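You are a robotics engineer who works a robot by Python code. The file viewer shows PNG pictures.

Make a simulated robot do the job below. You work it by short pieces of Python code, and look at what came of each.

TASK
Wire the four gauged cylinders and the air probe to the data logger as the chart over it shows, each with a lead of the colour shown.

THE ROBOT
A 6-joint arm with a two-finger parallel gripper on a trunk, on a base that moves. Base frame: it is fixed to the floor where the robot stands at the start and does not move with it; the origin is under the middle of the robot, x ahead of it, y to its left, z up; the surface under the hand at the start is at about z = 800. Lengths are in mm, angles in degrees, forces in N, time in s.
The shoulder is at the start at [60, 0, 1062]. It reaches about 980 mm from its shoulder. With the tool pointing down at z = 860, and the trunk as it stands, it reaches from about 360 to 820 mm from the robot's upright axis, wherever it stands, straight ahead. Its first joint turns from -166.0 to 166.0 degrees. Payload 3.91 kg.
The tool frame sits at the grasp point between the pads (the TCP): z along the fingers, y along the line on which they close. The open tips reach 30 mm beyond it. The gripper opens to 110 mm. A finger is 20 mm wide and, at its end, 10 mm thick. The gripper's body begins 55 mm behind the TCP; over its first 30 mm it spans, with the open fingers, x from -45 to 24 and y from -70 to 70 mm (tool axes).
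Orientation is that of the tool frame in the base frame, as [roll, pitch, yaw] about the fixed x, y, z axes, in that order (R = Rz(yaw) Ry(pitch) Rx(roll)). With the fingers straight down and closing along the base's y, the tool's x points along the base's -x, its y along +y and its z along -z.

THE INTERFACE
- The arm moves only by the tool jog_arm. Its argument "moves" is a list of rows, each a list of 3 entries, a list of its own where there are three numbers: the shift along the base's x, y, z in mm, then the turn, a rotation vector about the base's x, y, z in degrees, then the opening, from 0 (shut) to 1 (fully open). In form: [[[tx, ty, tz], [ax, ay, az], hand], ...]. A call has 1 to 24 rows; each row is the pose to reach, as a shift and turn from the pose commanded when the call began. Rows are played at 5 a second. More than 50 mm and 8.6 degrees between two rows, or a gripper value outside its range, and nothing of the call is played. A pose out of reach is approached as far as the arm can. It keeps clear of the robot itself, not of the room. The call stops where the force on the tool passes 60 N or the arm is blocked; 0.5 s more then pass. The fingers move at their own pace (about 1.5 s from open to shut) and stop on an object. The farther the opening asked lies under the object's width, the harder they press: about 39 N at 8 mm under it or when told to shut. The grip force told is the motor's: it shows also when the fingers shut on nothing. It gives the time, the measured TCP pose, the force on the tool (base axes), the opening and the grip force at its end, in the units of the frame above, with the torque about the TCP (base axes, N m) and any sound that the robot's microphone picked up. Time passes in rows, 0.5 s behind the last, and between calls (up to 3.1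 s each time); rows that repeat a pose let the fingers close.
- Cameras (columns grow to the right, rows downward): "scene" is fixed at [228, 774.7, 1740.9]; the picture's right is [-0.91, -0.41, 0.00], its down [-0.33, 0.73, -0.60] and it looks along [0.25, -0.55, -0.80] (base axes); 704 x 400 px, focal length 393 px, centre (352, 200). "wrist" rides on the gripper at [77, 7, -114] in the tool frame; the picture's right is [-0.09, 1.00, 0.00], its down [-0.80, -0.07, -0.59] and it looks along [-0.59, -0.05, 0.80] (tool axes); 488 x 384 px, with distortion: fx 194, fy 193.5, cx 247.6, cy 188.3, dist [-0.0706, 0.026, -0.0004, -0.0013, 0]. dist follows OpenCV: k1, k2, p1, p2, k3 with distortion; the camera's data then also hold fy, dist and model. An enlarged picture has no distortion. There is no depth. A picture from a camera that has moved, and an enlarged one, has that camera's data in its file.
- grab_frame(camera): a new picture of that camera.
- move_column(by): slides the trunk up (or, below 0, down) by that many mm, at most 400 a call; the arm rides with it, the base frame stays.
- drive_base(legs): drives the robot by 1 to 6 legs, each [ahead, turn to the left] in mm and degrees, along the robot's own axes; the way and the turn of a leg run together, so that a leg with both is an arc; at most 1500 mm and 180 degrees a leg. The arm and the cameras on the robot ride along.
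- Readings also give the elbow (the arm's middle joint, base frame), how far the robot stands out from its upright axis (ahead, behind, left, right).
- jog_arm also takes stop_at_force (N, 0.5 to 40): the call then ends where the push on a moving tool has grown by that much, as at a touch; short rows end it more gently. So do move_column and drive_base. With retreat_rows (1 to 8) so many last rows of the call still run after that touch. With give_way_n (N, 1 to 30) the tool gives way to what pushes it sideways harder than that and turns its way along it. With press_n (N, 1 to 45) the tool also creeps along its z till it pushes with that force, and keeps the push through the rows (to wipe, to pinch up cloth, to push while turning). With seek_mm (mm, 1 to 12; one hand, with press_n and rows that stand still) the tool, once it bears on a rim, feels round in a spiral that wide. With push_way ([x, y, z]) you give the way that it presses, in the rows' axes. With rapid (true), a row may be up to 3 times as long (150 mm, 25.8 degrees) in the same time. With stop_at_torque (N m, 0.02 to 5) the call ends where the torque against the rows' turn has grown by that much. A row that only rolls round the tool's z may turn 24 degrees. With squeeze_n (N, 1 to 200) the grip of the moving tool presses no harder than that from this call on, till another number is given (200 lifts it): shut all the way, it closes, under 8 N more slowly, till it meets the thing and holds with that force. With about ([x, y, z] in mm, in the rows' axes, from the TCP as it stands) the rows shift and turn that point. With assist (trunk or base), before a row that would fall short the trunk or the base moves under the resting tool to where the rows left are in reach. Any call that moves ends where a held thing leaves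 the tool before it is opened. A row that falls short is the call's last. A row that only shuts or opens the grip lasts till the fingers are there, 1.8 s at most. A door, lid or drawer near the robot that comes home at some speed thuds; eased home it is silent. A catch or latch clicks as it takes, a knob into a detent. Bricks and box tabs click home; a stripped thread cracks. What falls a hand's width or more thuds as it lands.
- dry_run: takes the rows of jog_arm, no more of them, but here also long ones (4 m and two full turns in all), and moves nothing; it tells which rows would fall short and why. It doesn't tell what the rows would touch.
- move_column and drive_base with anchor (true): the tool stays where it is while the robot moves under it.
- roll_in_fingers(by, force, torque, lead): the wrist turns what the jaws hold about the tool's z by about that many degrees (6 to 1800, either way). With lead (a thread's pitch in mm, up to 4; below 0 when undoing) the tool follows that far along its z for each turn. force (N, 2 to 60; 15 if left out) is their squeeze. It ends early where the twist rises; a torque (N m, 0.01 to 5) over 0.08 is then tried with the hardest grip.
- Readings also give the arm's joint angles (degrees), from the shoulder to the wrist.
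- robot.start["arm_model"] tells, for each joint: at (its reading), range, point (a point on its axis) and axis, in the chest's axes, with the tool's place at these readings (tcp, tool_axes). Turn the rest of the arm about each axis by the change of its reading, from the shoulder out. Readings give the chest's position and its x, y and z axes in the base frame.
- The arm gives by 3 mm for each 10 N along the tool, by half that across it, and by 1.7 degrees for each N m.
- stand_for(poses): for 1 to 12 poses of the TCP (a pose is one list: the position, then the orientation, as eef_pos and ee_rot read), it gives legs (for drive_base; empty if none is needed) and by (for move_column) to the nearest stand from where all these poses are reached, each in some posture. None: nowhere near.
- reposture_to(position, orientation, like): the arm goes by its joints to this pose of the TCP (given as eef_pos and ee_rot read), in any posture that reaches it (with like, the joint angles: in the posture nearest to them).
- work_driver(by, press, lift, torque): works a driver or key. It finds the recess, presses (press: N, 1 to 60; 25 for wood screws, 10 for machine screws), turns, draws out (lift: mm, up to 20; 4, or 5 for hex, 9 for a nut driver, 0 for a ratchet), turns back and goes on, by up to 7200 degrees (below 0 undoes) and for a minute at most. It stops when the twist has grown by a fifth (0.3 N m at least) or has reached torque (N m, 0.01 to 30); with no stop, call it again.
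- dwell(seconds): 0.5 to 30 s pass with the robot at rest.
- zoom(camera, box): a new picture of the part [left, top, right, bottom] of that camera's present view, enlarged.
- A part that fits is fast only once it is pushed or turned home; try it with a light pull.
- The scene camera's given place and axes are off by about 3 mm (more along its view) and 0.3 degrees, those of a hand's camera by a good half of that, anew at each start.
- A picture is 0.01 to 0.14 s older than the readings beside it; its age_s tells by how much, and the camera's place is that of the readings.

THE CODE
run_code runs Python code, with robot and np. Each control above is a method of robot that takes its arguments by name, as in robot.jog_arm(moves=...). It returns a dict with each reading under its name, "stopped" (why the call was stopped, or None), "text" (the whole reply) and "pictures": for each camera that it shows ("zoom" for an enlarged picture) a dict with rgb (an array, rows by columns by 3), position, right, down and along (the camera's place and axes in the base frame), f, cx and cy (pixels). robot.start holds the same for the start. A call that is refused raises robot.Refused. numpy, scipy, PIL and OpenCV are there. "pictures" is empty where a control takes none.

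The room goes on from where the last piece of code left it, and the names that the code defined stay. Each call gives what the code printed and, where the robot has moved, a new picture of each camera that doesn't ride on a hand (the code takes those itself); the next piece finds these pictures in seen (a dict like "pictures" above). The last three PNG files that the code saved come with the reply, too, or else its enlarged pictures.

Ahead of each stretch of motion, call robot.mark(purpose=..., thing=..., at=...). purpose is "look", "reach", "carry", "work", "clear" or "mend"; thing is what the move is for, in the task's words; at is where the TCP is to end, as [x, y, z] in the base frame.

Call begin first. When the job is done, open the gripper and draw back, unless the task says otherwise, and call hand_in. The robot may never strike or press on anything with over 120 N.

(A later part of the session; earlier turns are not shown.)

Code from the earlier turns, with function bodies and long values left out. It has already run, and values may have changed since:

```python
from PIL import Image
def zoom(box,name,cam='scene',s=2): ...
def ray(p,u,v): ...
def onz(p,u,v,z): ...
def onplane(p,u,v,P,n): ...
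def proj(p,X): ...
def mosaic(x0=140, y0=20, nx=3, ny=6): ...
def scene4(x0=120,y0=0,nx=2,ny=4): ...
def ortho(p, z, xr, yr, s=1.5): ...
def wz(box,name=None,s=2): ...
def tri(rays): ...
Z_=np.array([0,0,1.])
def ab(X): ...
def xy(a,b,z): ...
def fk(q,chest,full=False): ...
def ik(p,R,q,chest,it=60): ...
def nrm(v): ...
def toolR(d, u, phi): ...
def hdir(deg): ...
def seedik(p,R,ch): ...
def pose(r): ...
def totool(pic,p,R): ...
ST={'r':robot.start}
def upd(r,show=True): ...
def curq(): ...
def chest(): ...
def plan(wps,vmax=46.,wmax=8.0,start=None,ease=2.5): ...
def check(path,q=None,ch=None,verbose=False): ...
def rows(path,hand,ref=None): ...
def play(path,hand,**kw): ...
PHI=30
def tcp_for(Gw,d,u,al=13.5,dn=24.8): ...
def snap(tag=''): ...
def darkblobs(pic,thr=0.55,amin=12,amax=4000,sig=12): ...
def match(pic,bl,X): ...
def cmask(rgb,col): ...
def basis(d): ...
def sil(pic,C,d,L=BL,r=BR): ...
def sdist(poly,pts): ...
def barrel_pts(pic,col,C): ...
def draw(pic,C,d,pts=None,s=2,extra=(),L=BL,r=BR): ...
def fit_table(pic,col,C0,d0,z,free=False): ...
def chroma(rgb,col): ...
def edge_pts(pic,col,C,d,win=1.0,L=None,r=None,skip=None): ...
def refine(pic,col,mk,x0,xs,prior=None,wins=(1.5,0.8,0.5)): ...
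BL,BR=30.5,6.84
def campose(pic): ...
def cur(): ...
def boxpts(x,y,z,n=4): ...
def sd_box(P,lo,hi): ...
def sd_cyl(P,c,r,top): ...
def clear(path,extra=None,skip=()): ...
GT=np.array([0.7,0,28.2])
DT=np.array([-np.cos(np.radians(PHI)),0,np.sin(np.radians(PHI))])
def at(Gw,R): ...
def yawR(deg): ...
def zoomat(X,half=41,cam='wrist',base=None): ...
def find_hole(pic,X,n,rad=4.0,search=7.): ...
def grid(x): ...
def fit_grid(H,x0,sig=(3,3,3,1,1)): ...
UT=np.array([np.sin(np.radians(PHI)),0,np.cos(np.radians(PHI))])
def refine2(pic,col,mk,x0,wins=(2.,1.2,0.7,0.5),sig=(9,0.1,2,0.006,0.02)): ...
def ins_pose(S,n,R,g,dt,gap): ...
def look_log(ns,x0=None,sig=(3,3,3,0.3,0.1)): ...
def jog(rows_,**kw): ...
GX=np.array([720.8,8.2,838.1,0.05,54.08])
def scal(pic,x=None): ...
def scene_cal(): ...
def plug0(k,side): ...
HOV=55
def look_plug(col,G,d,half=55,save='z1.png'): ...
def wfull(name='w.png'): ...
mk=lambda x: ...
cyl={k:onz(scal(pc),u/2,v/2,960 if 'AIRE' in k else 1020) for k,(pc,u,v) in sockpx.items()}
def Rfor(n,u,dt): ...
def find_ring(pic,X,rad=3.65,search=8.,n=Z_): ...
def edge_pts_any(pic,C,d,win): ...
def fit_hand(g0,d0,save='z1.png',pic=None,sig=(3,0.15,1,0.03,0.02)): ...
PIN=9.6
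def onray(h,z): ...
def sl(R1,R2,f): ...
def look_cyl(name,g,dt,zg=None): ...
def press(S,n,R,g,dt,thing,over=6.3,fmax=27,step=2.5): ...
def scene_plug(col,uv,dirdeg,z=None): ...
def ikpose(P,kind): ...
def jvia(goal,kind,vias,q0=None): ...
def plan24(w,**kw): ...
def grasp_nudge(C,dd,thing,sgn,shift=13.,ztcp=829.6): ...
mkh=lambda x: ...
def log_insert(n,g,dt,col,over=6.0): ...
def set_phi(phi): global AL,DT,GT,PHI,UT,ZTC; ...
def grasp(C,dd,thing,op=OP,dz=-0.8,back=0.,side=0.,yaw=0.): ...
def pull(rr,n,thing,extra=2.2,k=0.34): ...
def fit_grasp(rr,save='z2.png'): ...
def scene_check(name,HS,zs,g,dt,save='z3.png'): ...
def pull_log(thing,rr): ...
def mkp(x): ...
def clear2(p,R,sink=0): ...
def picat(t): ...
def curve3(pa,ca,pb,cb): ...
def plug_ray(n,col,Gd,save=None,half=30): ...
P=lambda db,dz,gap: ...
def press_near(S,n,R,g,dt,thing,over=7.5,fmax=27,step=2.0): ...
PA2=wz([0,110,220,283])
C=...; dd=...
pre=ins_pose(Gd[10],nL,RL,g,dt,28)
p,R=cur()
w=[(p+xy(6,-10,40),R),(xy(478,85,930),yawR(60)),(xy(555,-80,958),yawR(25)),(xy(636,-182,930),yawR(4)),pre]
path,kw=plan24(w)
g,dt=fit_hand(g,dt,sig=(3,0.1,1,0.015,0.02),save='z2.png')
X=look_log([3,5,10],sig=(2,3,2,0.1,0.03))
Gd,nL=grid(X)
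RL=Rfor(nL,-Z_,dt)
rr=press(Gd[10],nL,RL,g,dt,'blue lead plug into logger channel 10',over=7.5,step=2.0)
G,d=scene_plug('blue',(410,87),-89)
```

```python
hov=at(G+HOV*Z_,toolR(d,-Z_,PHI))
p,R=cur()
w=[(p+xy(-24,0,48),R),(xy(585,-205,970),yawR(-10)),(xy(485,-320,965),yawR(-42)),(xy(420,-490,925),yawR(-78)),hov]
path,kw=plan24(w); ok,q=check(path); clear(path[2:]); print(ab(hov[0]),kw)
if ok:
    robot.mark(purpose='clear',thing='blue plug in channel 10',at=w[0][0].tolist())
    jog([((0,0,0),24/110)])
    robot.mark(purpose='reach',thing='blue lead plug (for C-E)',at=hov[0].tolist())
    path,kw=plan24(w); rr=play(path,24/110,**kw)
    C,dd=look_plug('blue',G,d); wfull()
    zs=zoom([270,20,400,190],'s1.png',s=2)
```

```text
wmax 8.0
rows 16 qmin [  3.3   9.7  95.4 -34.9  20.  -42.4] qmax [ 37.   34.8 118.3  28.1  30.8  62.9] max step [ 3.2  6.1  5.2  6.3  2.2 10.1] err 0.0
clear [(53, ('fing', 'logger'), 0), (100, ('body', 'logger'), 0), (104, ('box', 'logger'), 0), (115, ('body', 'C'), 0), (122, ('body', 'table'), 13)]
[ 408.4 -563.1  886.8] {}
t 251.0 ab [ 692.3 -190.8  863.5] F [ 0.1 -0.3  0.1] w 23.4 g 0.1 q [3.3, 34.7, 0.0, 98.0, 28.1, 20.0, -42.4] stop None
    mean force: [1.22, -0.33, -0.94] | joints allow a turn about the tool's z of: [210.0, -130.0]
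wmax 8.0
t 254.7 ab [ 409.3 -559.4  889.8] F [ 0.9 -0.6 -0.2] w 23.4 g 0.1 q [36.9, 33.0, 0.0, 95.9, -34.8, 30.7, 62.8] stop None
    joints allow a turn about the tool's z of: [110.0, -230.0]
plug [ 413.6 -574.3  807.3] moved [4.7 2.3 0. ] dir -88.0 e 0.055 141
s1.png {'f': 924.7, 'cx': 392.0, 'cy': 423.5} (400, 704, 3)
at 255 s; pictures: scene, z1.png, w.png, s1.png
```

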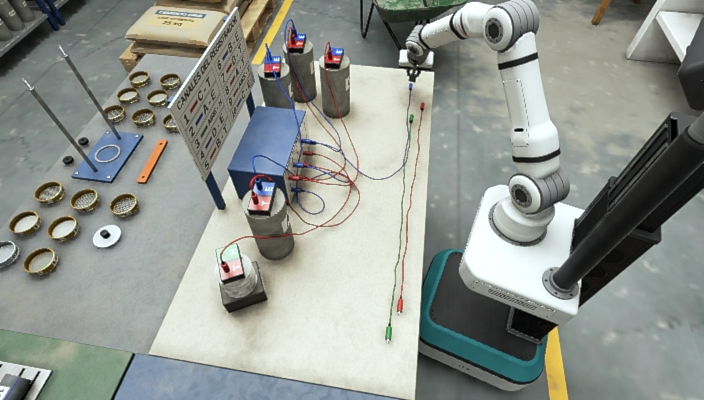

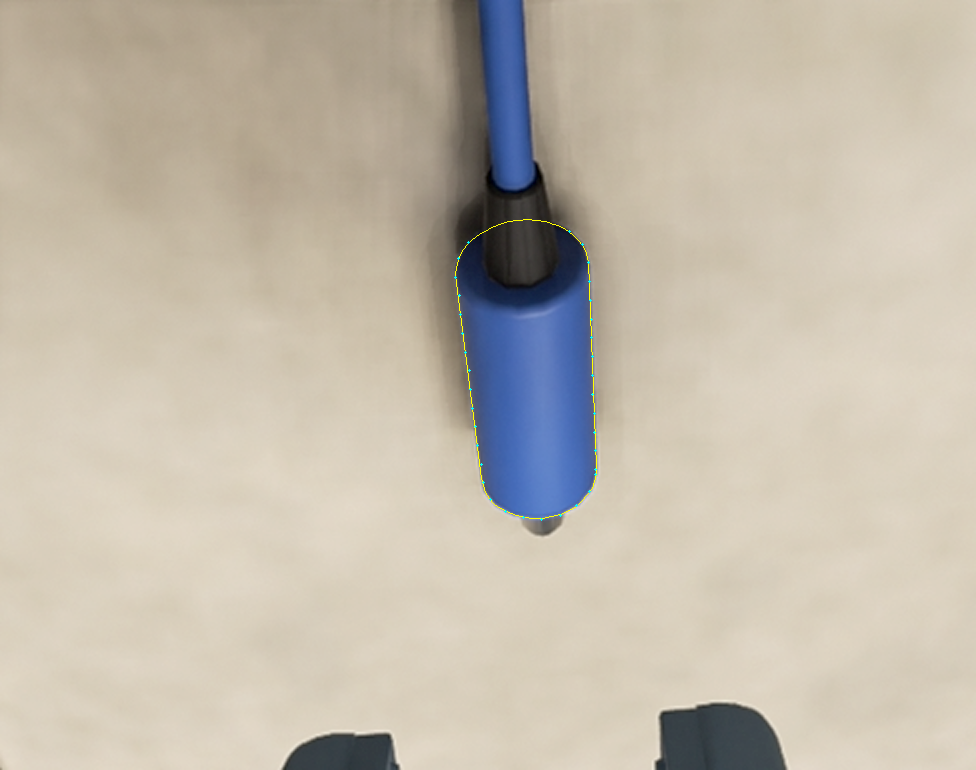

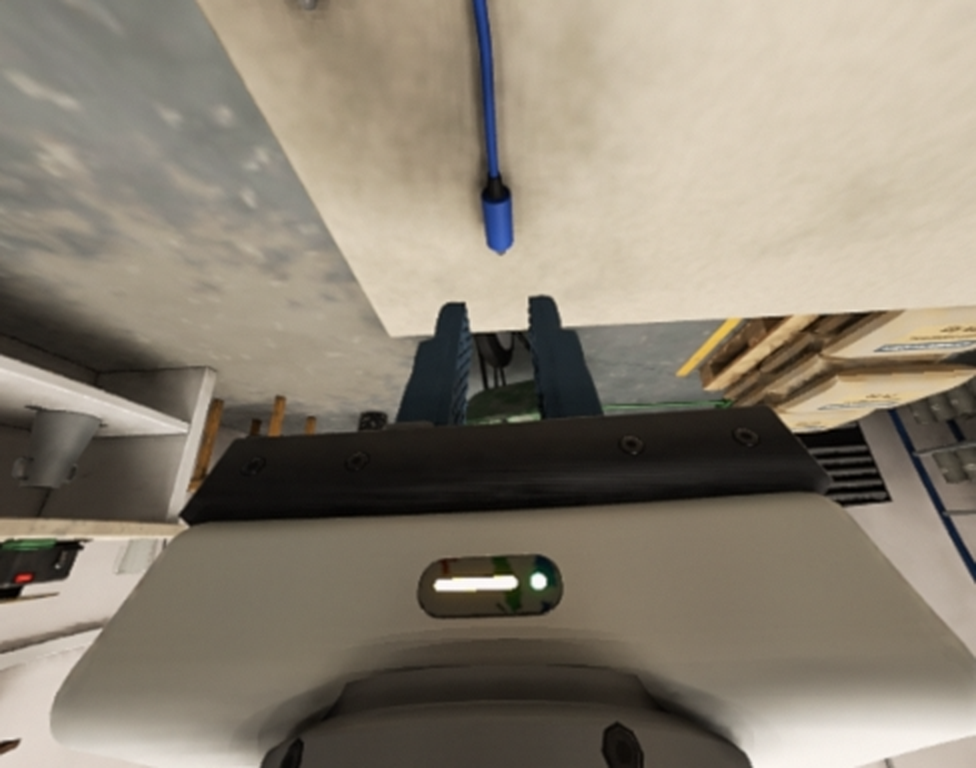

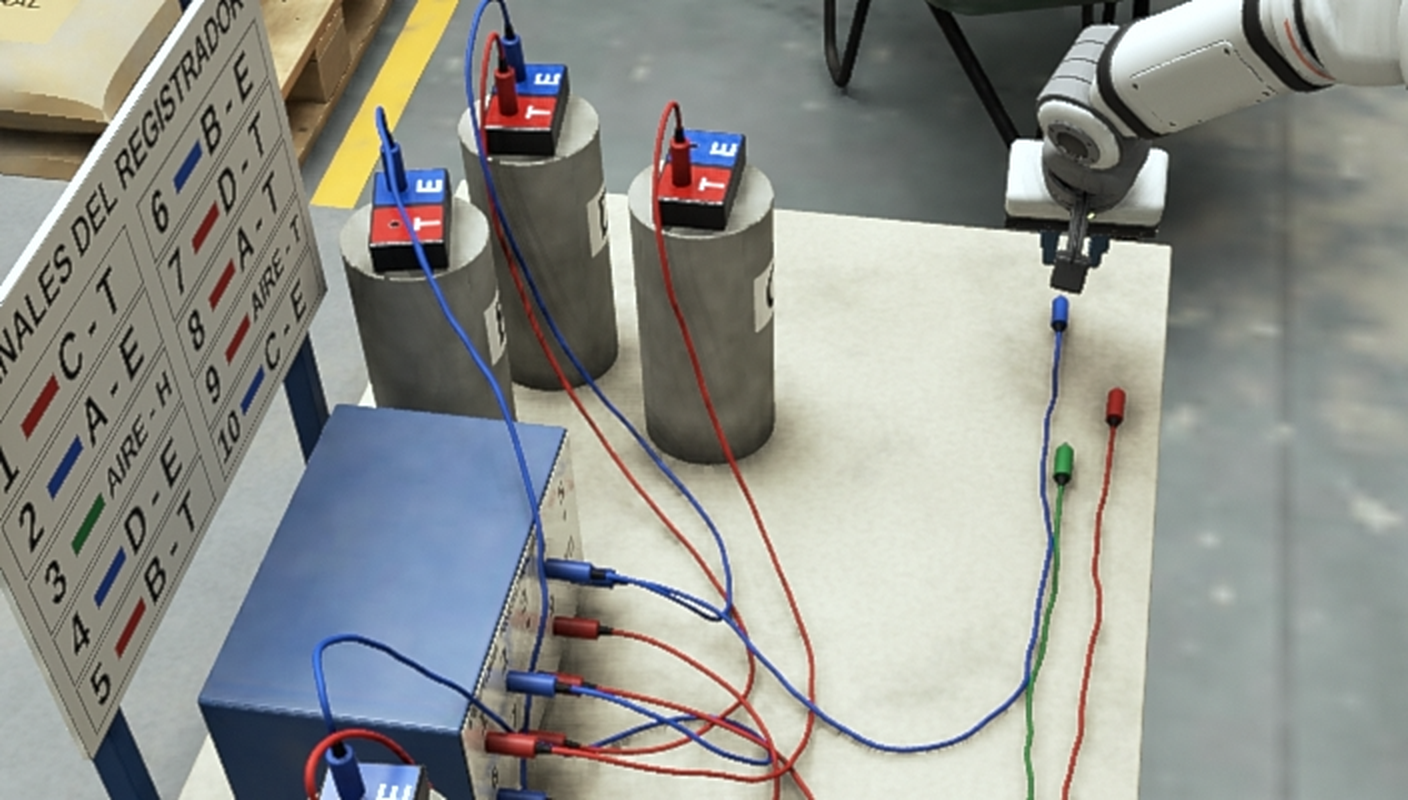

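```python
rr=grasp(C,dd,'blue lead plug (for C-E)',op=24/110,dz=-0.9,back=0.)
g,dt=fit_grasp(rr,save='z3.png')
name='C-E'; Rg=Rfor(-Z_,hdir(0),dt); pre=ins_pose(cyl[name]+Z_,-Z_,Rg,g,dt,26)
p,R=cur()
w=[(p+xy(3,8,42),R)]+jvia(pre,'cR',[(xy(455,-510,965),0.3),(xy(570,-445,1085),0.72),(pre[0]+xy(-16,3,18),0.97)])
path,kw=plan24(w); ok,q=check(path); clear(path[2:],extra=np.array([g+dt*(BL/2+PIN)])); print(ab(pre[0]),kw,ok)
for pp,RR in path: print(ab(pp),ab(RR@dt).round(2),ab(RR[:,2]).round(2))
```

```text
clear [(65, ('body', 'table'), 0), (66, ('cam', 'table'), 0), (98, ('box', 'table'), 0), (107, ('wrist', 'table'), 0), (161, ('wrist', 'C'), 0)]
t 256.8 ab [ 410.3 -561.1  830.6] F [-1.4  2.1  7.3] w 12.4 g 38.8 q [36.7, 38.3, 0.0, 97.1, -43.1, 25.8, 72.5] stop None
    joints allow a turn about the tool's z of: [100.0, -240.0]
grasp off [-1.5 -1.7  0.6]
F 7.3 h -0.3 dn -1.23
in hand: along -1.59 down 0.14 y -0.06 pitch 0.1 yaw -0.1 n 46 57
wmax 8.0
rows 19 qmin [ 29.8  23.9  80.2 -43.1  25.8  66.2] qmax [36.7 38.3 97.1 69.  49.8 98. ] max step [0.8 3.1 2.3 9.4 4.  4. ] err 0.0
clear [(19, ('plug', 'C'), 16), (34, ('fing', 'C'), 16), (69, ('body', 'C'), 16), (69, ('box', 'C'), 16), (91, ('plug', 'D'), 16)]
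[ 651.3 -430.9 1076.5] {} True
[ 412.3 -559.3  844.6] [ 0. -1.  0.] [ 0.  -0.5 -0.9]
[ 415.1 -552.4  876.5] [ 0. -1.  0.] [ 0.  -0.5 -0.9]
[ 423.4 -540.   909.4] [-0.1 -1.  -0. ] [ 0.  -0.5 -0.9]
[ 430.6 -532.1  925.3] [-0.1 -1.  -0.1] [ 0.1 -0.4 -0.9]
[ 438.  -525.1  938. ] [-0.2 -1.  -0.2] [ 0.1 -0.4 -0.9]
[ 446.3 -517.7  950.8] [-0.3 -0.9 -0.2] [ 0.1 -0.4 -0.9]
[ 456.8 -508.4  968.1] [-0.4 -0.9 -0.3] [ 0.2 -0.3 -0.9]
[ 471.1 -497.4  990.2] [-0.4 -0.8 -0.4] [ 0.2 -0.3 -0.9]
[ 487.7 -486.4 1013. ] [-0.4 -0.8 -0.5] [ 0.3 -0.2 -0.9]
[ 505.8 -475.7 1035.1] [-0.5 -0.7 -0.6] [ 0.4 -0.2 -0.9]
[ 524.8 -465.4 1055.1] [-0.5 -0.6 -0.7] [ 0.4 -0.2 -0.9]
[ 544.  -455.9 1071.6] [-0.4 -0.5 -0.7] [ 0.5 -0.1 -0.9]
[ 562.8 -447.8 1082.6] [-0.4 -0.4 -0.8] [ 0.6 -0.1 -0.8]
[ 579.9 -440.9 1087.4] [-0.3 -0.3 -0.9] [ 0.6 -0.1 -0.8]
[ 594.7 -434.3 1090.7] [-0.2 -0.2 -0.9] [ 0.7 -0.1 -0.7]
[ 609.8 -429.2 1093.1] [-0.2 -0.2 -1. ] [ 0.8 -0.  -0.6]
[ 628.3 -427.4 1094.4] [-0.1 -0.1 -1. ] [ 0.8 -0.  -0.6]
[ 644.8 -429.5 1085.2] [-0. -0. -1.] [ 0.9 -0.  -0.5]
[ 651.3 -430.9 1076.5] [-0.  0. -1.] [ 0.9 -0.  -0.5]
at 257 s; pictures: scene, z3.png
```

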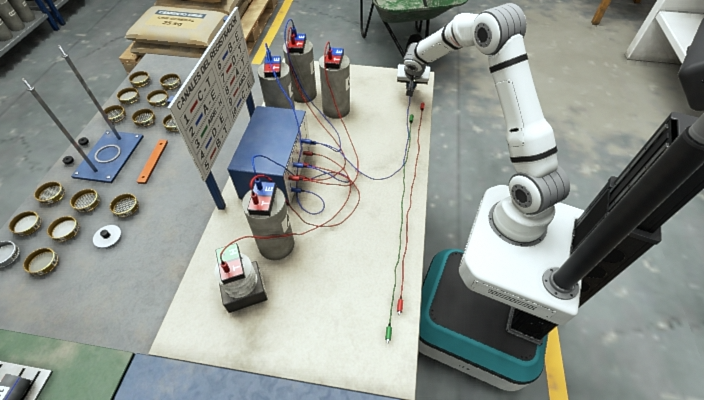

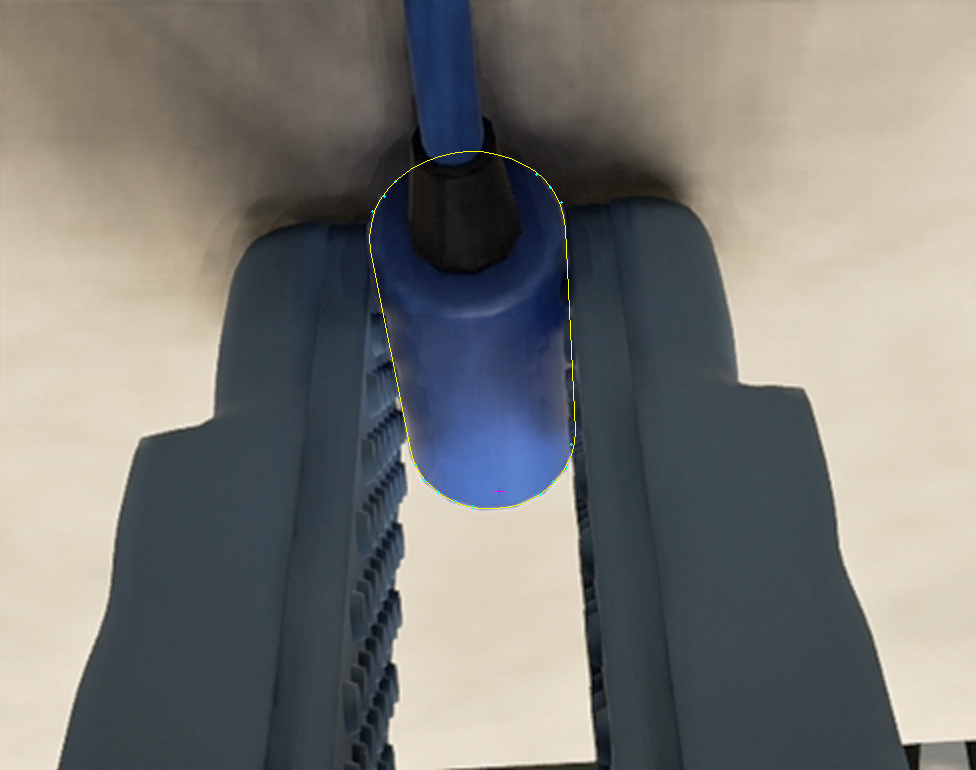

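```python
robot.mark(purpose='carry',thing='blue lead plug to socket E of cylinder C',at=pre[0].tolist())
rr=play(path,0,**kw)
g,dt=fit_hand(g,dt,sig=(3,0.1,1,0.015,0.02),save='z2.png'); wfull()
HS=look_cyl(name,g,dt)
if name in HS: scene_check(name,HS,(1021.5,1023.5,1025.5),g,dt)
```

```text
t 261.0 ab [ 650.7 -432.2 1073.9] F [0.2 0.5 0.2] w 12.3 g 38.3 q [30.0, 29.8, 0.0, 82.6, 69.7, 41.0, 89.2] stop None
    joints allow a turn about the tool's z of: [80.0, -260.0]
in hand: along 1.47 down -0.00 y -0.04 pitch 0.2 yaw 0.0 n 56 57
C-E [ 676.7 -431.  1021.5] r 3.6 inl 0.88 con 23 tri [ 675.5 -431.  1021.8] [0.9, 0.9]
C-T [ 670.  -384.  1021.5] r 3.65 inl 0 con 1 tri [ 671.7 -384.4 1023.3] [2.2, 2.2]
1021.5 pin-socket [-1.7 -3.2 14.2]
1023.5 pin-socket [-0.8 -3.1 12.2]
1025.5 pin-socket [ 0.2 -3.  10.2]
at 261 s; pictures: scene, z2.png, w.png, z3.png
```

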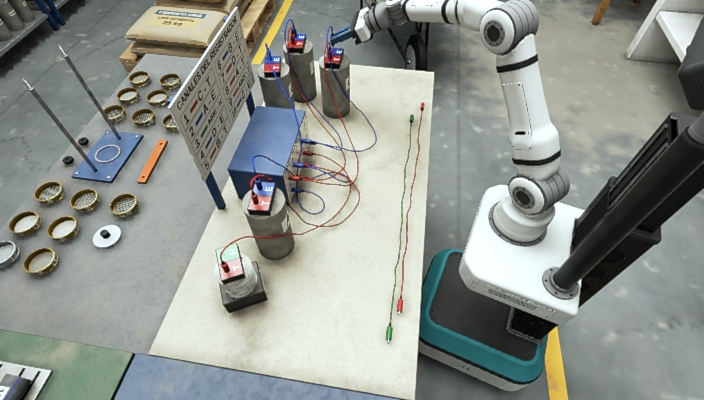

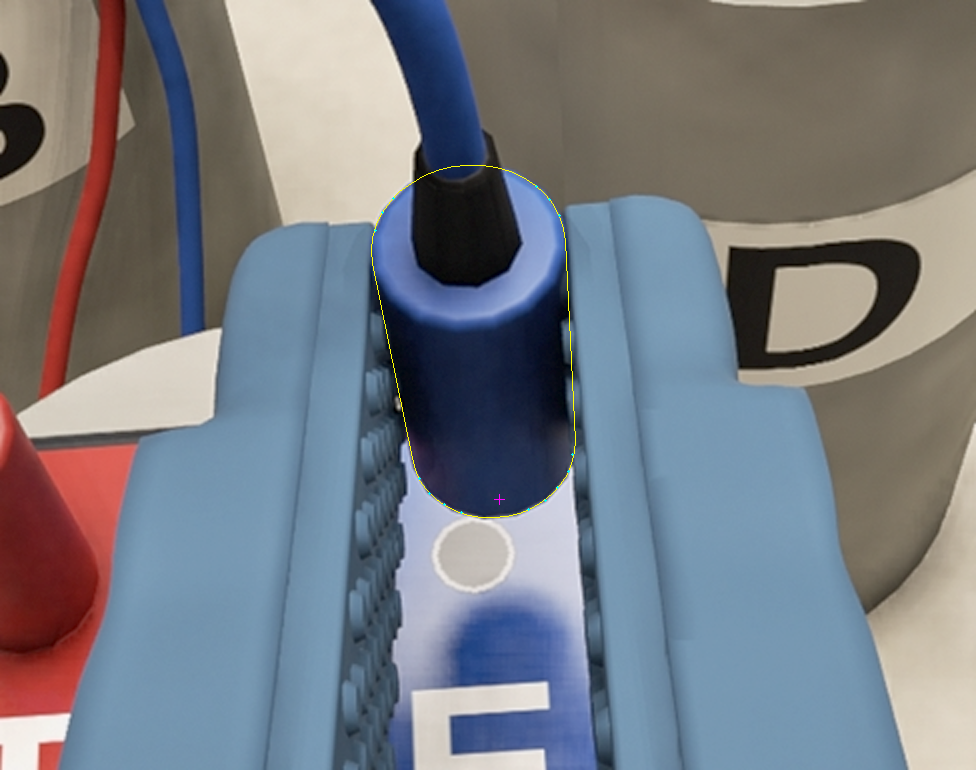

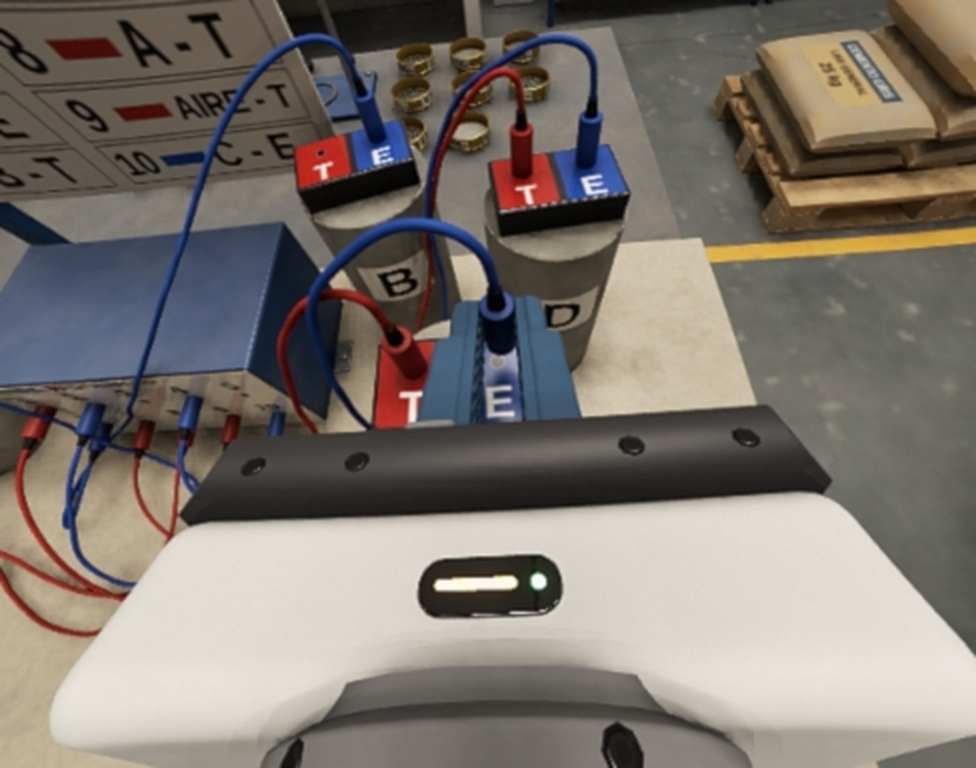

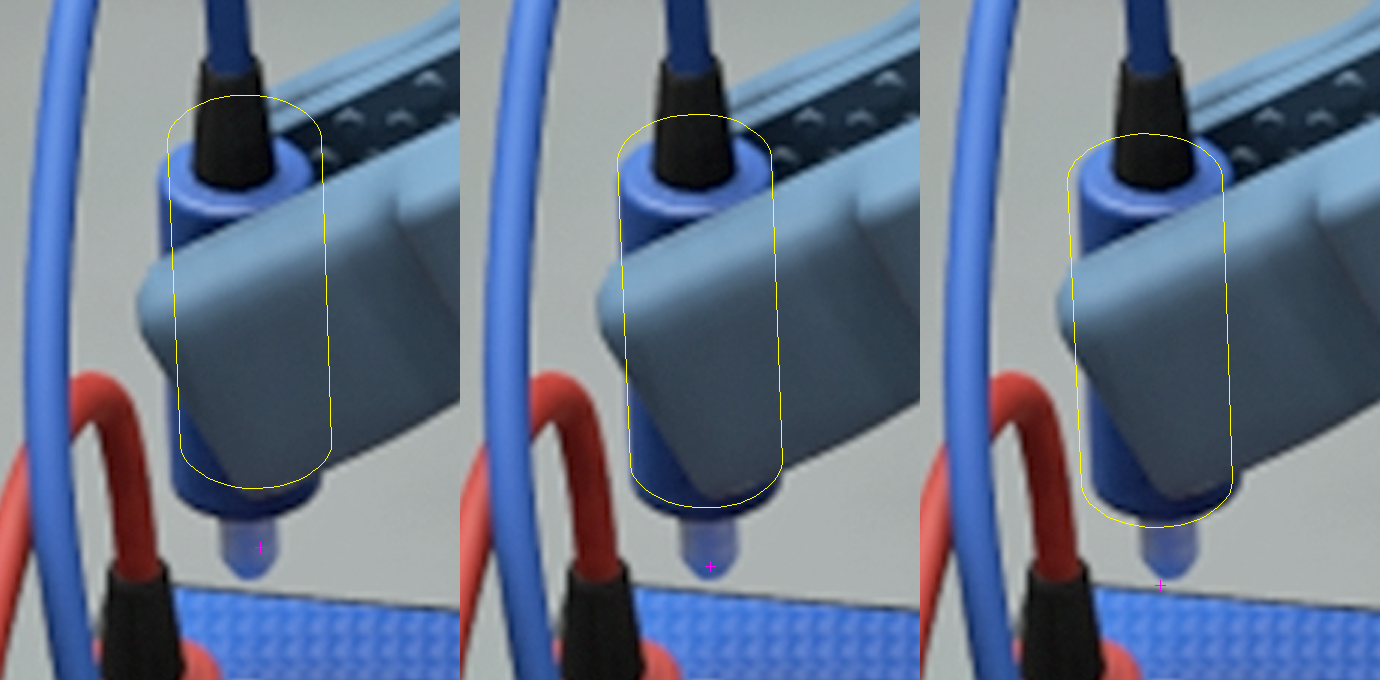

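```python
Rg=Rfor(-Z_,hdir(0),dt)
PB=dict(ST['pic']); PB1=wz([0,0,244,192]); PB2=wz([0,150,200,307])
rr=press(onray(HS[name],1023.7),-Z_,Rg,g,dt,'blue lead plug into socket E of cylinder C',over=13.5)
if rr['snap']: r2=pull(rr,-Z_,'blue plug in C-E',extra=2.5,k=rr['k'])
wfull(); zs=zoom([300,25,370,65],'s1.png',s=1.5)
```

```text
gap 21.5 lat [0.9 3.2 0. ] turn [-0.   0.3 -0.2]
t 264.0 ab [ 651.5 -428.8 1052.4] F [ 4.6  1.2 23.4] w 12.3 g 38.9 q [29.9, 30.7, 0.0, 85.7, 76.1, 39.6, 81.9] stop None
    joints allow a turn about the tool's z of: [90.0, -250.0] | heard: snap
at [-1.9  1.9 -2.5] snap True k 0.47
t 264.7 ab [ 651.6 -429.1 1053.7] F [ 3.2  2.  -1.2] w 12.3 g 38.9 q [29.8, 30.5, 0.0, 84.8, 72.8, 40.0, 85.4] stop None
    joints allow a turn about the tool's z of: [80.0, -250.0]
pull force 1.2
s1.png {'f': 3930.0, 'cx': 522.0, 'cy': 1750.0} (400, 704, 3)
at 265 s; pictures: scene, w.png, s1.png
```

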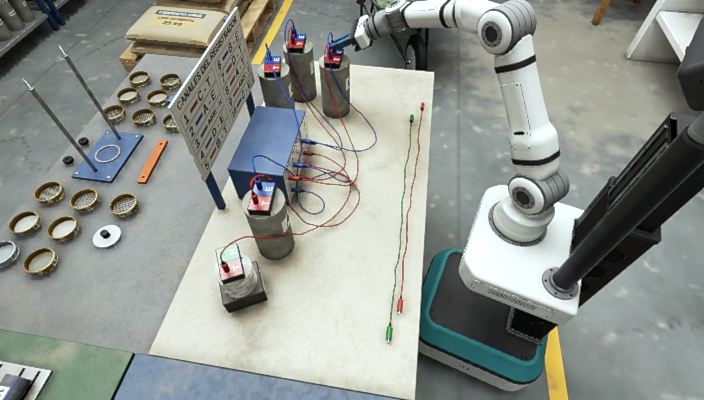

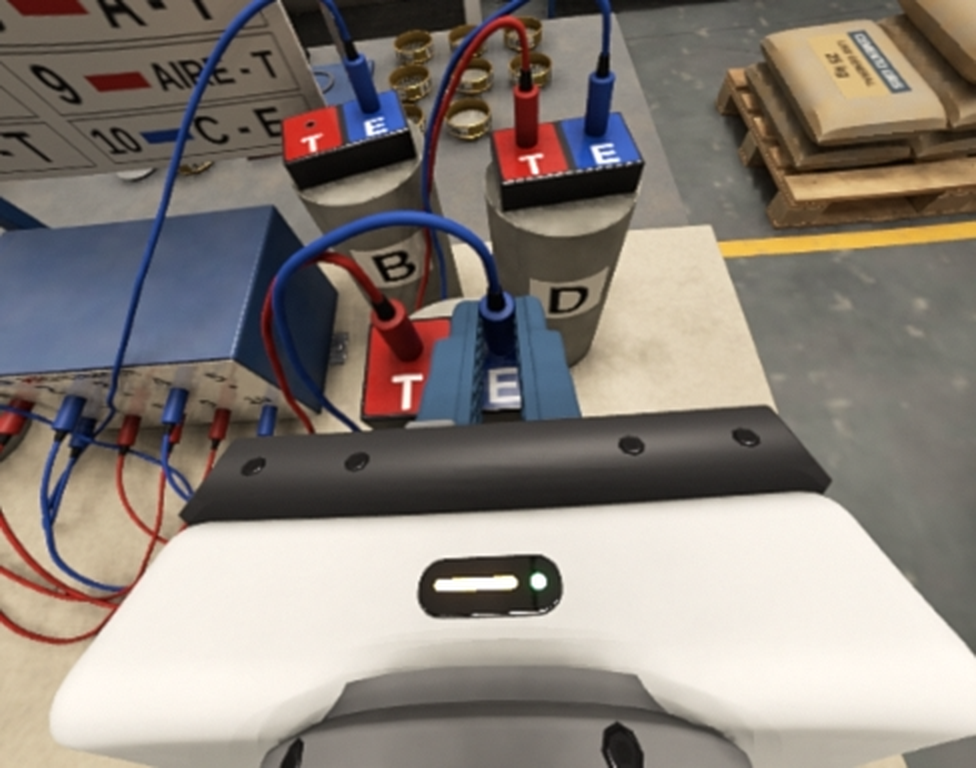

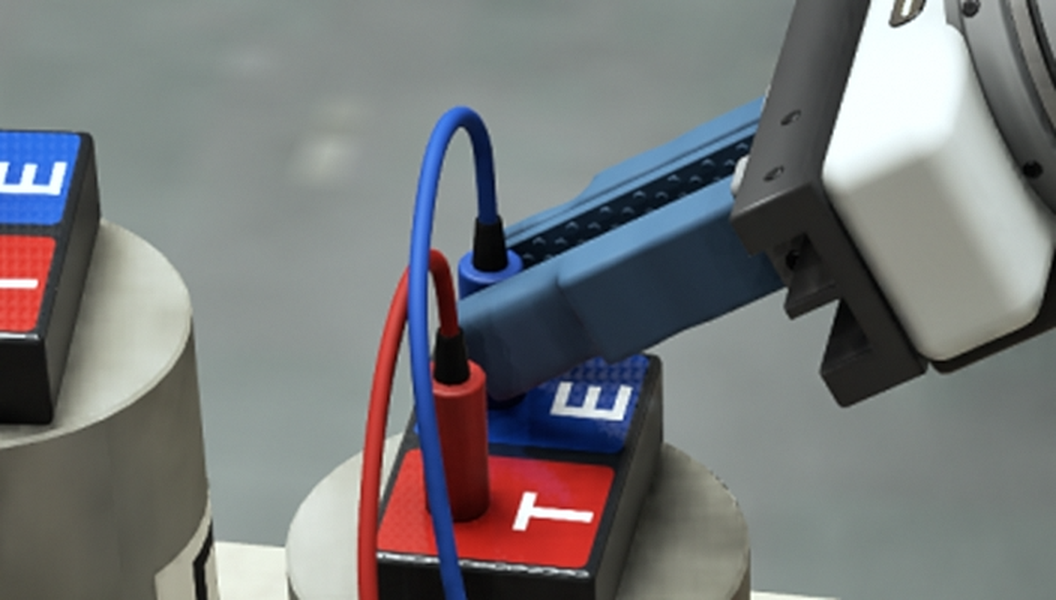

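```python
robot.mark(purpose='work',thing='light pull on blue plug in C-E',at=cur()[0].tolist())
p0=cur()[0]
r2=jog([((0,0,2.4),0)]); print(cur()[0]-p0)
Gd,nL=grid(GX)
uv=proj(scal(seen['scene']),Gd[3])[0]; print(uv)
ZS3=scal(zoom([int(uv[0]-35),int(uv[1]-25),int(uv[0]+53),int(uv[1]+25)],'s1.png',s=2))
PC=zoomat(Gd[3]-10*nL,50); Image.fromarray(draw(PC,None,None,extra=[Gd[3],Gd[5]])).save('z1.png')
print(PA2['rgb'].shape)
```

```text
t 265.2 ab [ 651.9 -429.  1053.9] F [ 1.7  1.1 -4.7] w 12.3 g 39.0 q [29.7, 30.4, 0.0, 84.7, 71.9, 39.8, 86.2] stop None
    joints allow a turn about the tool's z of: [80.0, -260.0]
[-0.4  0.2  0.7]
[297.5 152.4]
s1.png {'f': 3144.0, 'cx': 720.0, 'cy': 584.0} (400, 704, 3)
(385, 488, 3)
at 265 s; pictures: scene, s1.png, z1.png
```

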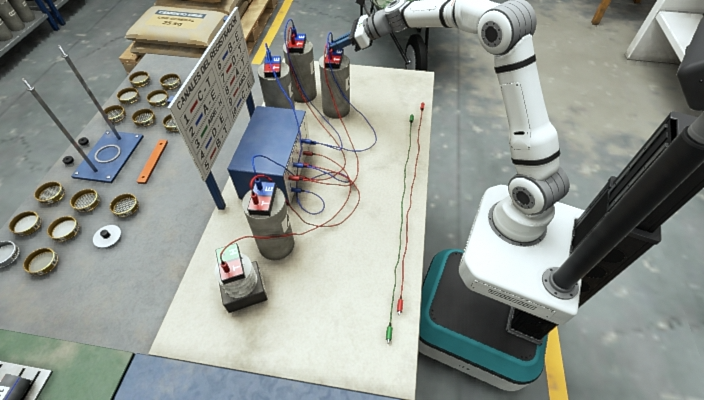

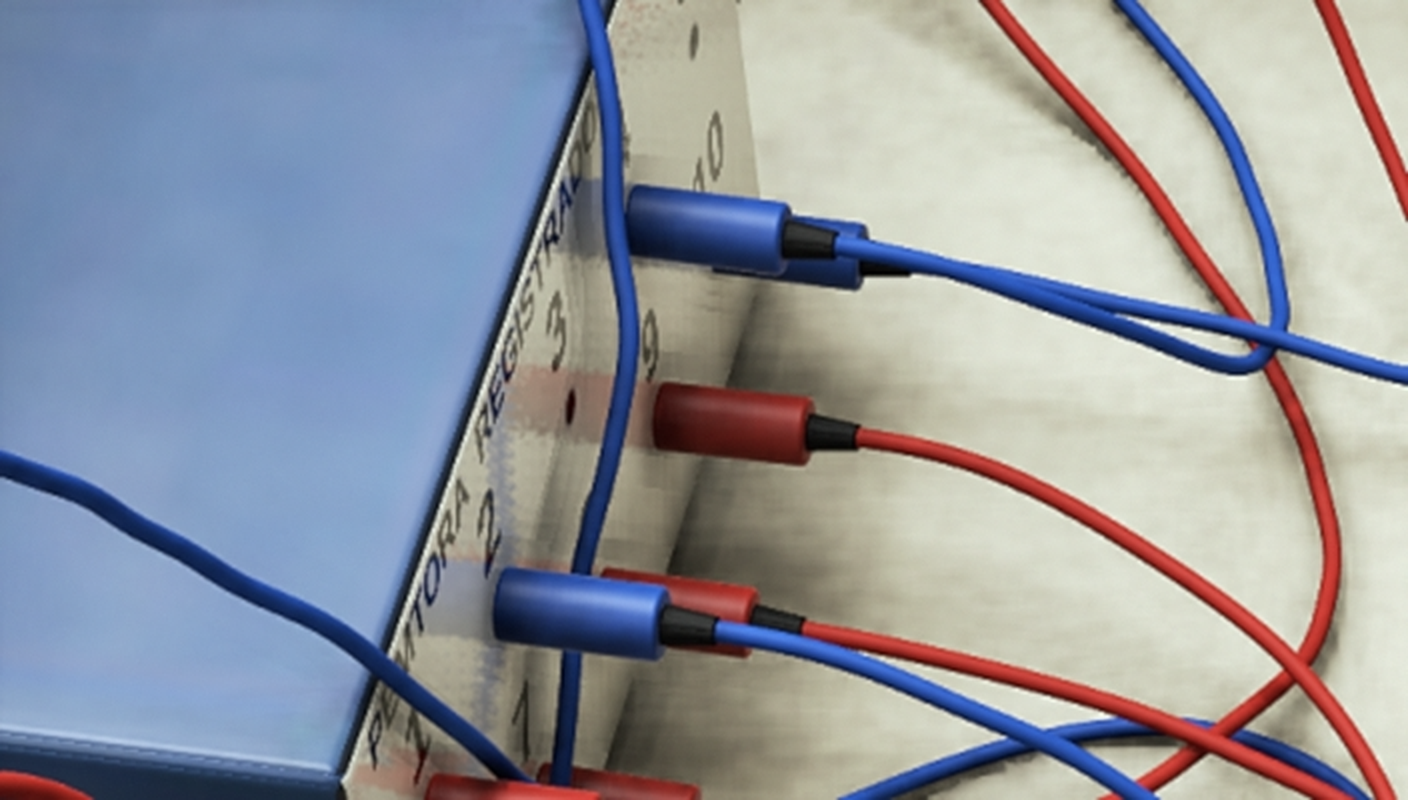

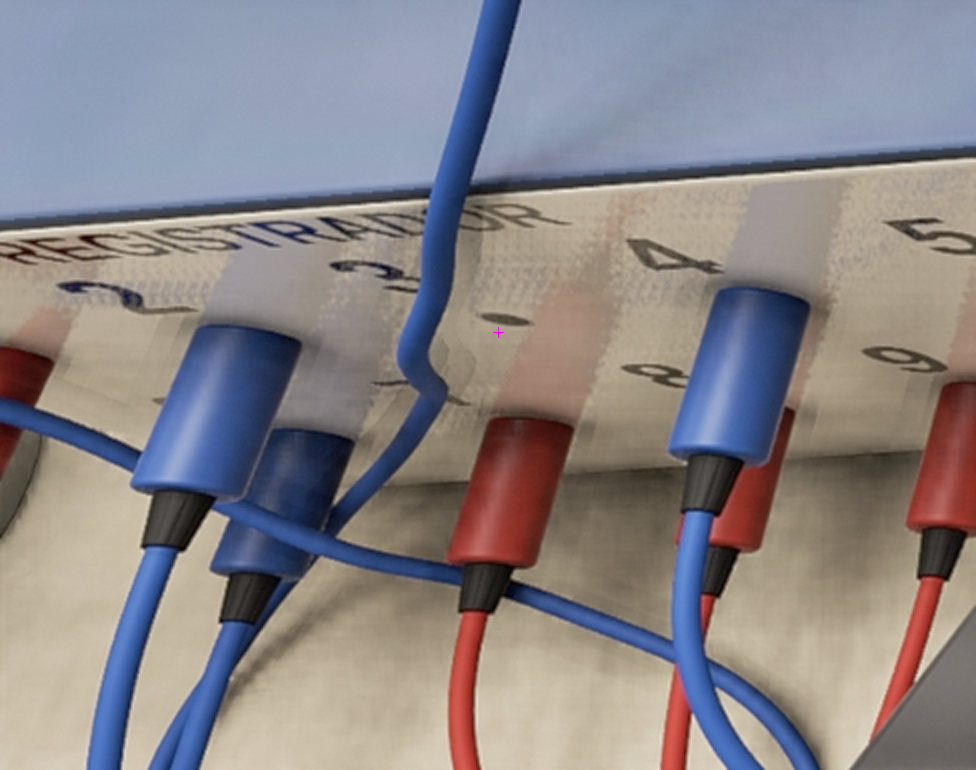

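```python
def shifted(pic,X,uv):
    o=np.array(uv,float)-proj(pic,X)[0]; print('shift',o); return dict(pic,cx=pic['cx']+o[0],cy=pic['cy']+o[1])
h=lambda L:[((u+.5)/2-.5,(v+.5)/2-.5) for u,v in L]
Zs=shifted(ZS3,Gd[3],h([(570,407)])[0]); Pc=shifted(PC,Gd[3],h([(505,319)])[0])
Pa=shifted(PA2,Gd[5],h([(224,348)])[0]); print((proj(Pa,Gd[3])[0]+.5)*2-.5,(proj(PA2,Gd[3])[0]+.5)*2-.5)
ca=h([(900,135),(825,182),(780,218),(720,258),(650,308),(590,358),(530,415),(470,480),(410,545),(350,618)])
cs=h([(562,785),(570,680),(583,570),(603,490),(620,410),(629,335),(620,260),(613,170),(605,80),(590,0)])
cc=h([(335,522),(385,470),(420,425),(436,392),(413,357),(420,325),(436,280),(442,220),(462,140),(485,60),(503,0)])
o1=curve3(PA2,ca,Zs,cs); print()
o2=curve3(PA2,ca,Pc,cc); print(ab(Gd[3]))
```

```text
shift [ 0.7 -0. ]
shift [ 3.6 -6.4]
shift [ 2.  -2.1]
[651.9 312.9] [647.9 317.1]
(449.75, 67.25) [712.  -34.6 856.3] [0.1, 0.1] 5
(412.25, 90.75) [713.4 -51.5 866.2] [0.1, 0.1] 38
(389.75, 108.75) [713.2 -60.6 874.7] [0.0, 0.0] 58
(359.75, 128.75) [711.9 -72.1 884.4] [0.1, 0.1] 88
(324.75, 153.75) [709.7 -84.  896.2] [0.0, 0.0] 125
(294.75, 178.75) [708.9 -94.  906.8] [0.0, 0.0] 159
(264.75, 207.25) [ 712.2 -106.5  916.7] [0.0, 0.0] 198
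(234.75, 239.75) [ 715.2 -118.2  928.2] [0.0, 0.0] 232
(204.75, 272.25) [ 718.5 -130.2  939.6] [0.0, 0.0] 266
(174.75, 308.75) [ 721.3 -139.3  951.8] [1.3, 1.3] 299

(449.75, 67.25) [714.3 -35.5 854.3] [0.0, 0.0] 56
(412.25, 90.75) [712.9 -51.3 866.5] [0.0, 0.0] 69
(389.75, 108.75) [714.2 -61.1 874. ] [0.0, 0.0] 88
(359.75, 128.75) [712.  -72.1 884.2] [0.0, 0.0] 96
(324.75, 153.75) [709.9 -84.1 896. ] [0.1, 0.1] 107
(294.75, 178.75) [709.2 -94.2 906.6] [0.0, 0.0] 124
(264.75, 207.25) [ 711.8 -106.2  916.8] [0.0, 0.0] 157
(234.75, 239.75) [ 716.1 -119.1  927.9] [0.0, 0.0] 189
(204.75, 272.25) [ 719.4 -131.1  939.3] [0.1, 0.1] 213
(174.75, 308.75) [ 725.5 -145.2  951.7] [0.0, 0.0] 241
[720.9 -91.8 892.2]
at 265 s; pictures: none, as the robot has not moved
```

```python
G,d=scene_plug('green',(411,118),-89)
hov=at(G+HOV*Z_,toolR(d,-Z_,PHI))
p,R=cur()
def mkw():
    return [(p-45*R[:,2],R)]+jvia(hov,'R',[(xy(545,-440,1075),0.3),(xy(430,-410,965),0.75)])
w=mkw()
path,kw=plan24(w); ok,q=check(path); clear(path[2:]); print(ab(hov[0]),kw)
if ok:
    robot.mark(purpose='clear',thing='blue plug in C-E',at=w[0][0].tolist())
    jog([((0,0,0),24/110)])
    robot.mark(purpose='reach',thing='green lead plug (channel 3)',at=hov[0].tolist())
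    path,kw=plan24(w); rr=play(path,24/110,**kw)
    C,dd=look_plug('green',G,d); wfull()
    zs=zoom([270,20,400,190],'s1.png',s=2)
```

```text
scene plug [ 392.2 -395.9  807.3] dir -90 e 0.37
wmax 8.0
rows 19 qmin [ 23.3  16.8  80.8 -50.9  30.2  82.9] qmax [ 34.5  30.4 122.1  71.9  56.2  95.9] max step [ 2.   3.4  4.5 10.1  3.4  3.6] err 0.0
clear [(36, ('fing', 'C'), 0), (116, ('body', 'C'), 0), (122, ('body', 'table'), 16), (123, ('cam', 'table'), 16), (127, ('box', 'C'), 0)]
[ 392.1 -382.4  886.8] {}
t 266.6 ab [ 650.9 -428.9 1054.5] F [ 0.1 -0.3 -0.6] w 23.7 g 0.2 q [29.7, 30.5, 0.0, 84.3, 71.4, 39.9, 86.8] stop None
    mean force: [-0.05, 0.81, -1.41] | joints allow a turn about the tool's z of: [80.0, -250.0]
wmax 8.0
t 270.6 ab [ 391.1 -378.2  891.3] F [-1.   1.4  0. ] w 23.7 g 0.1 q [23.2, 17.1, 0.0, 122.7, -50.5, 30.1, 93.7] stop None
    joints allow a turn about the tool's z of: [80.0, -260.0]
plug [ 395.8 -394.3  807.3] moved [3.6 1.6 0. ] dir -89.8 e 0.114 138
s1.png {'f': 924.7, 'cx': 392.0, 'cy': 423.5} (400, 704, 3)
at 271 s; pictures: scene, z1.png, w.png, s1.png
```

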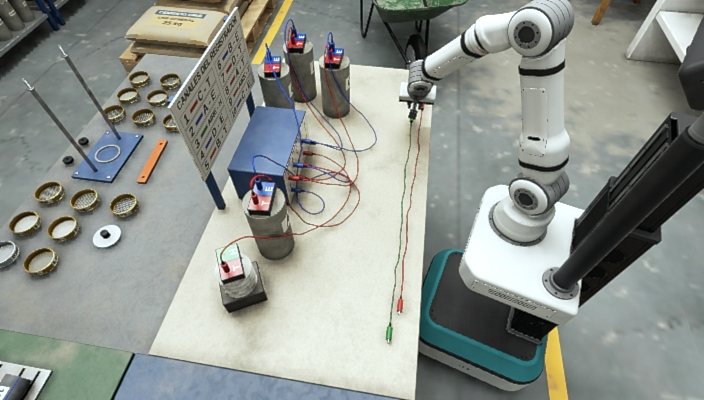

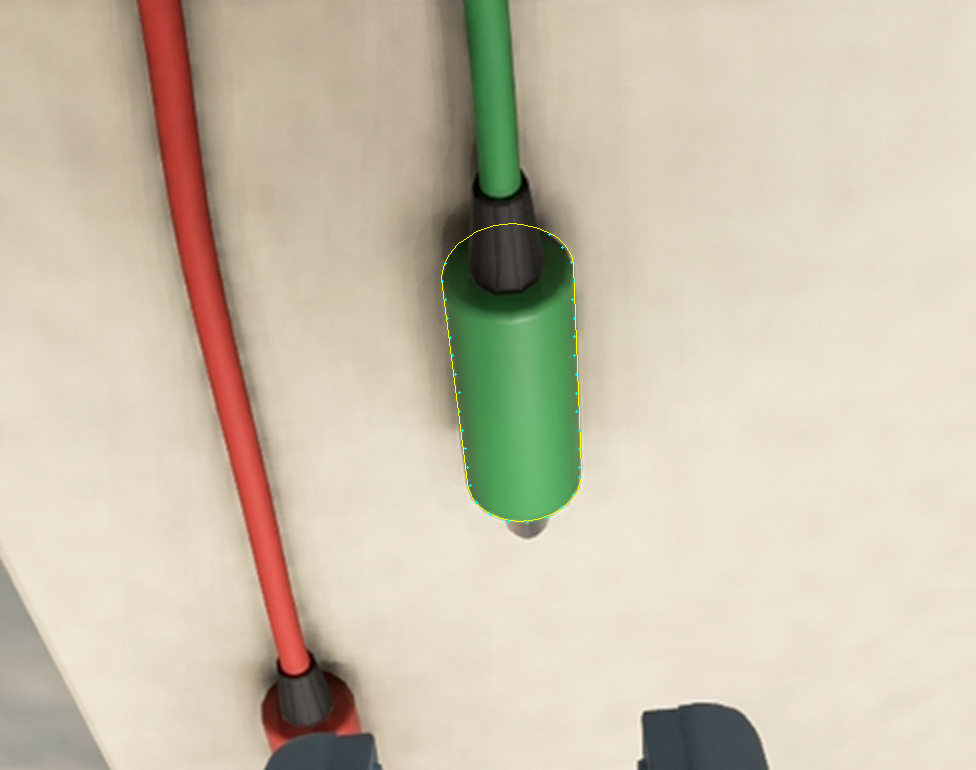

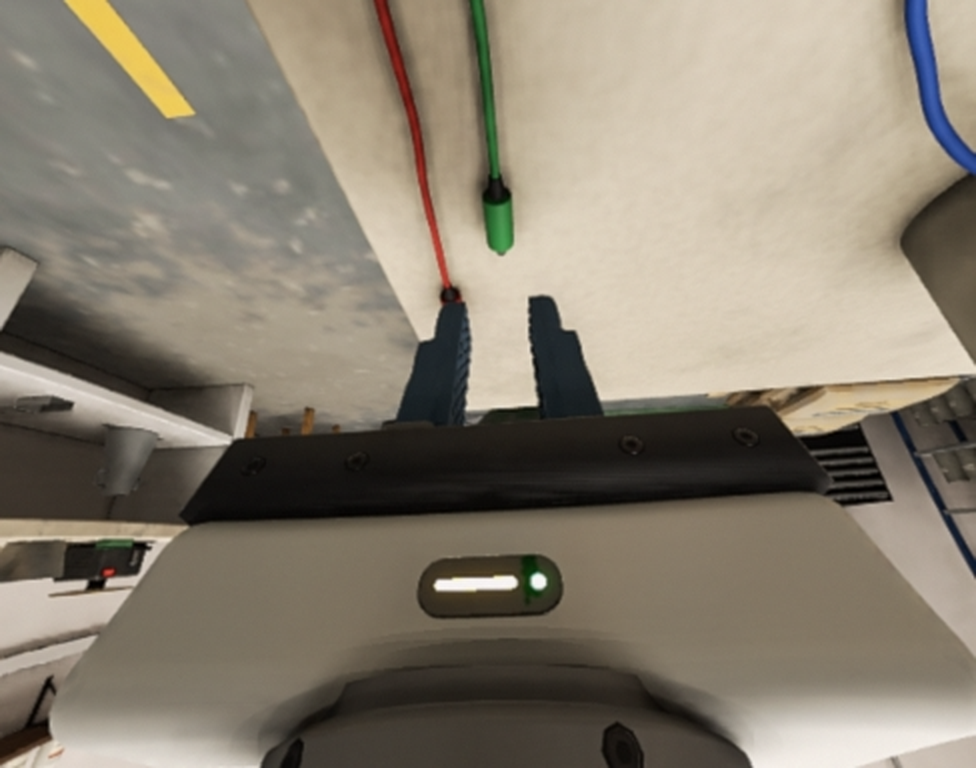

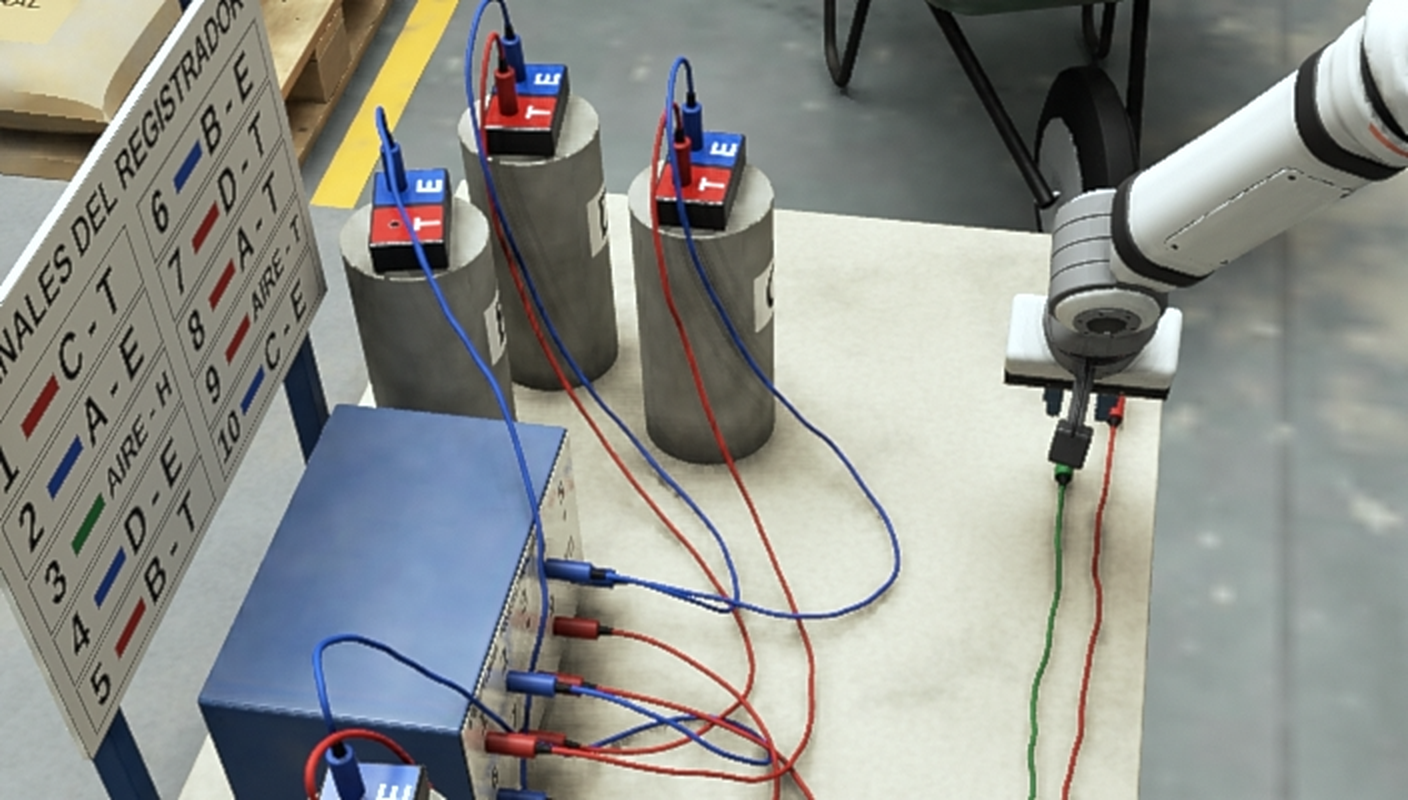

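```python
rr=grasp(C,dd,'green lead plug (channel 3)',op=24/110,dz=-0.7,back=3.0,side=1.0)
p,R=cur(); F=rr['contact_force'][2]
dn=-1.24 if (1.2<F<8 and p[2]<ZTC+1.5) else float(np.clip(-1.24+0.6*(p[2]-ZTC)+0.2,-1.24,2)); print(F,p[2]-ZTC,dn)
g,dt=fit_hand(GT+dn*UT+2.5*DT,DT,sig=(4,0.3,1,0.004,0.02),save='z2.png')
Gd,nL=grid(GX); RL=Rfor(nL,-Z_,dt); tL=np.cross(Z_,nL)
pre=ins_pose(Gd[3]-1.5*tL-1.5*Z_,nL,RL,g,dt,30)
w=[(p+xy(6,10,40),R),(xy(445,-280,930),yawR(-55)),(xy(545,-145,962),yawR(-17)),(xy(628,-98,945),yawR(-3)),pre]
path,kw=plan24(w); ok,q=check(path); clear(path); print(ab(pre[0]),kw,ok)
```

```text
clear [(66, ('body', 'table'), 0), (66, ('cam', 'table'), 0), (98, ('box', 'table'), 0), (107, ('wrist', 'table'), 0), (171, ('body', 'C'), 0)]
t 273.0 ab [ 395.8 -376.5  831.2] F [1.1 0.4 3.7] w 12.3 g 39.1 q [22.3, 24.2, 0.0, 124.2, -63.9, 26.3, 110.0] stop None
    joints allow a turn about the tool's z of: [60.0, -280.0]
grasp off [0.9 0.8 0.1]
3.7 -0.6002278931523506 -1.24
in hand: along 1.63 down -0.11 y -0.14 pitch -0.1 yaw 0.1 n 47 53
wmax 8.0
rows 16 qmin [ -6.3   5.2 106.3 -63.9  19.6 -19.4] qmax [ 22.3  24.3 128.4  12.6  30.6 110. ] max step [ 3.2  5.5  5.7  7.2  3.  11.1] err 0.0
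clear [(36, ('fing', 'logger'), 15), (74, ('body', 'logger'), 15), (74, ('box', 'logger'), 15), (79, ('body', 'table'), 0), (80, ('cam', 'table'), 0)]
[658.  -93.2 913.9] {} True
at 273 s; pictures: scene, z2.png
```

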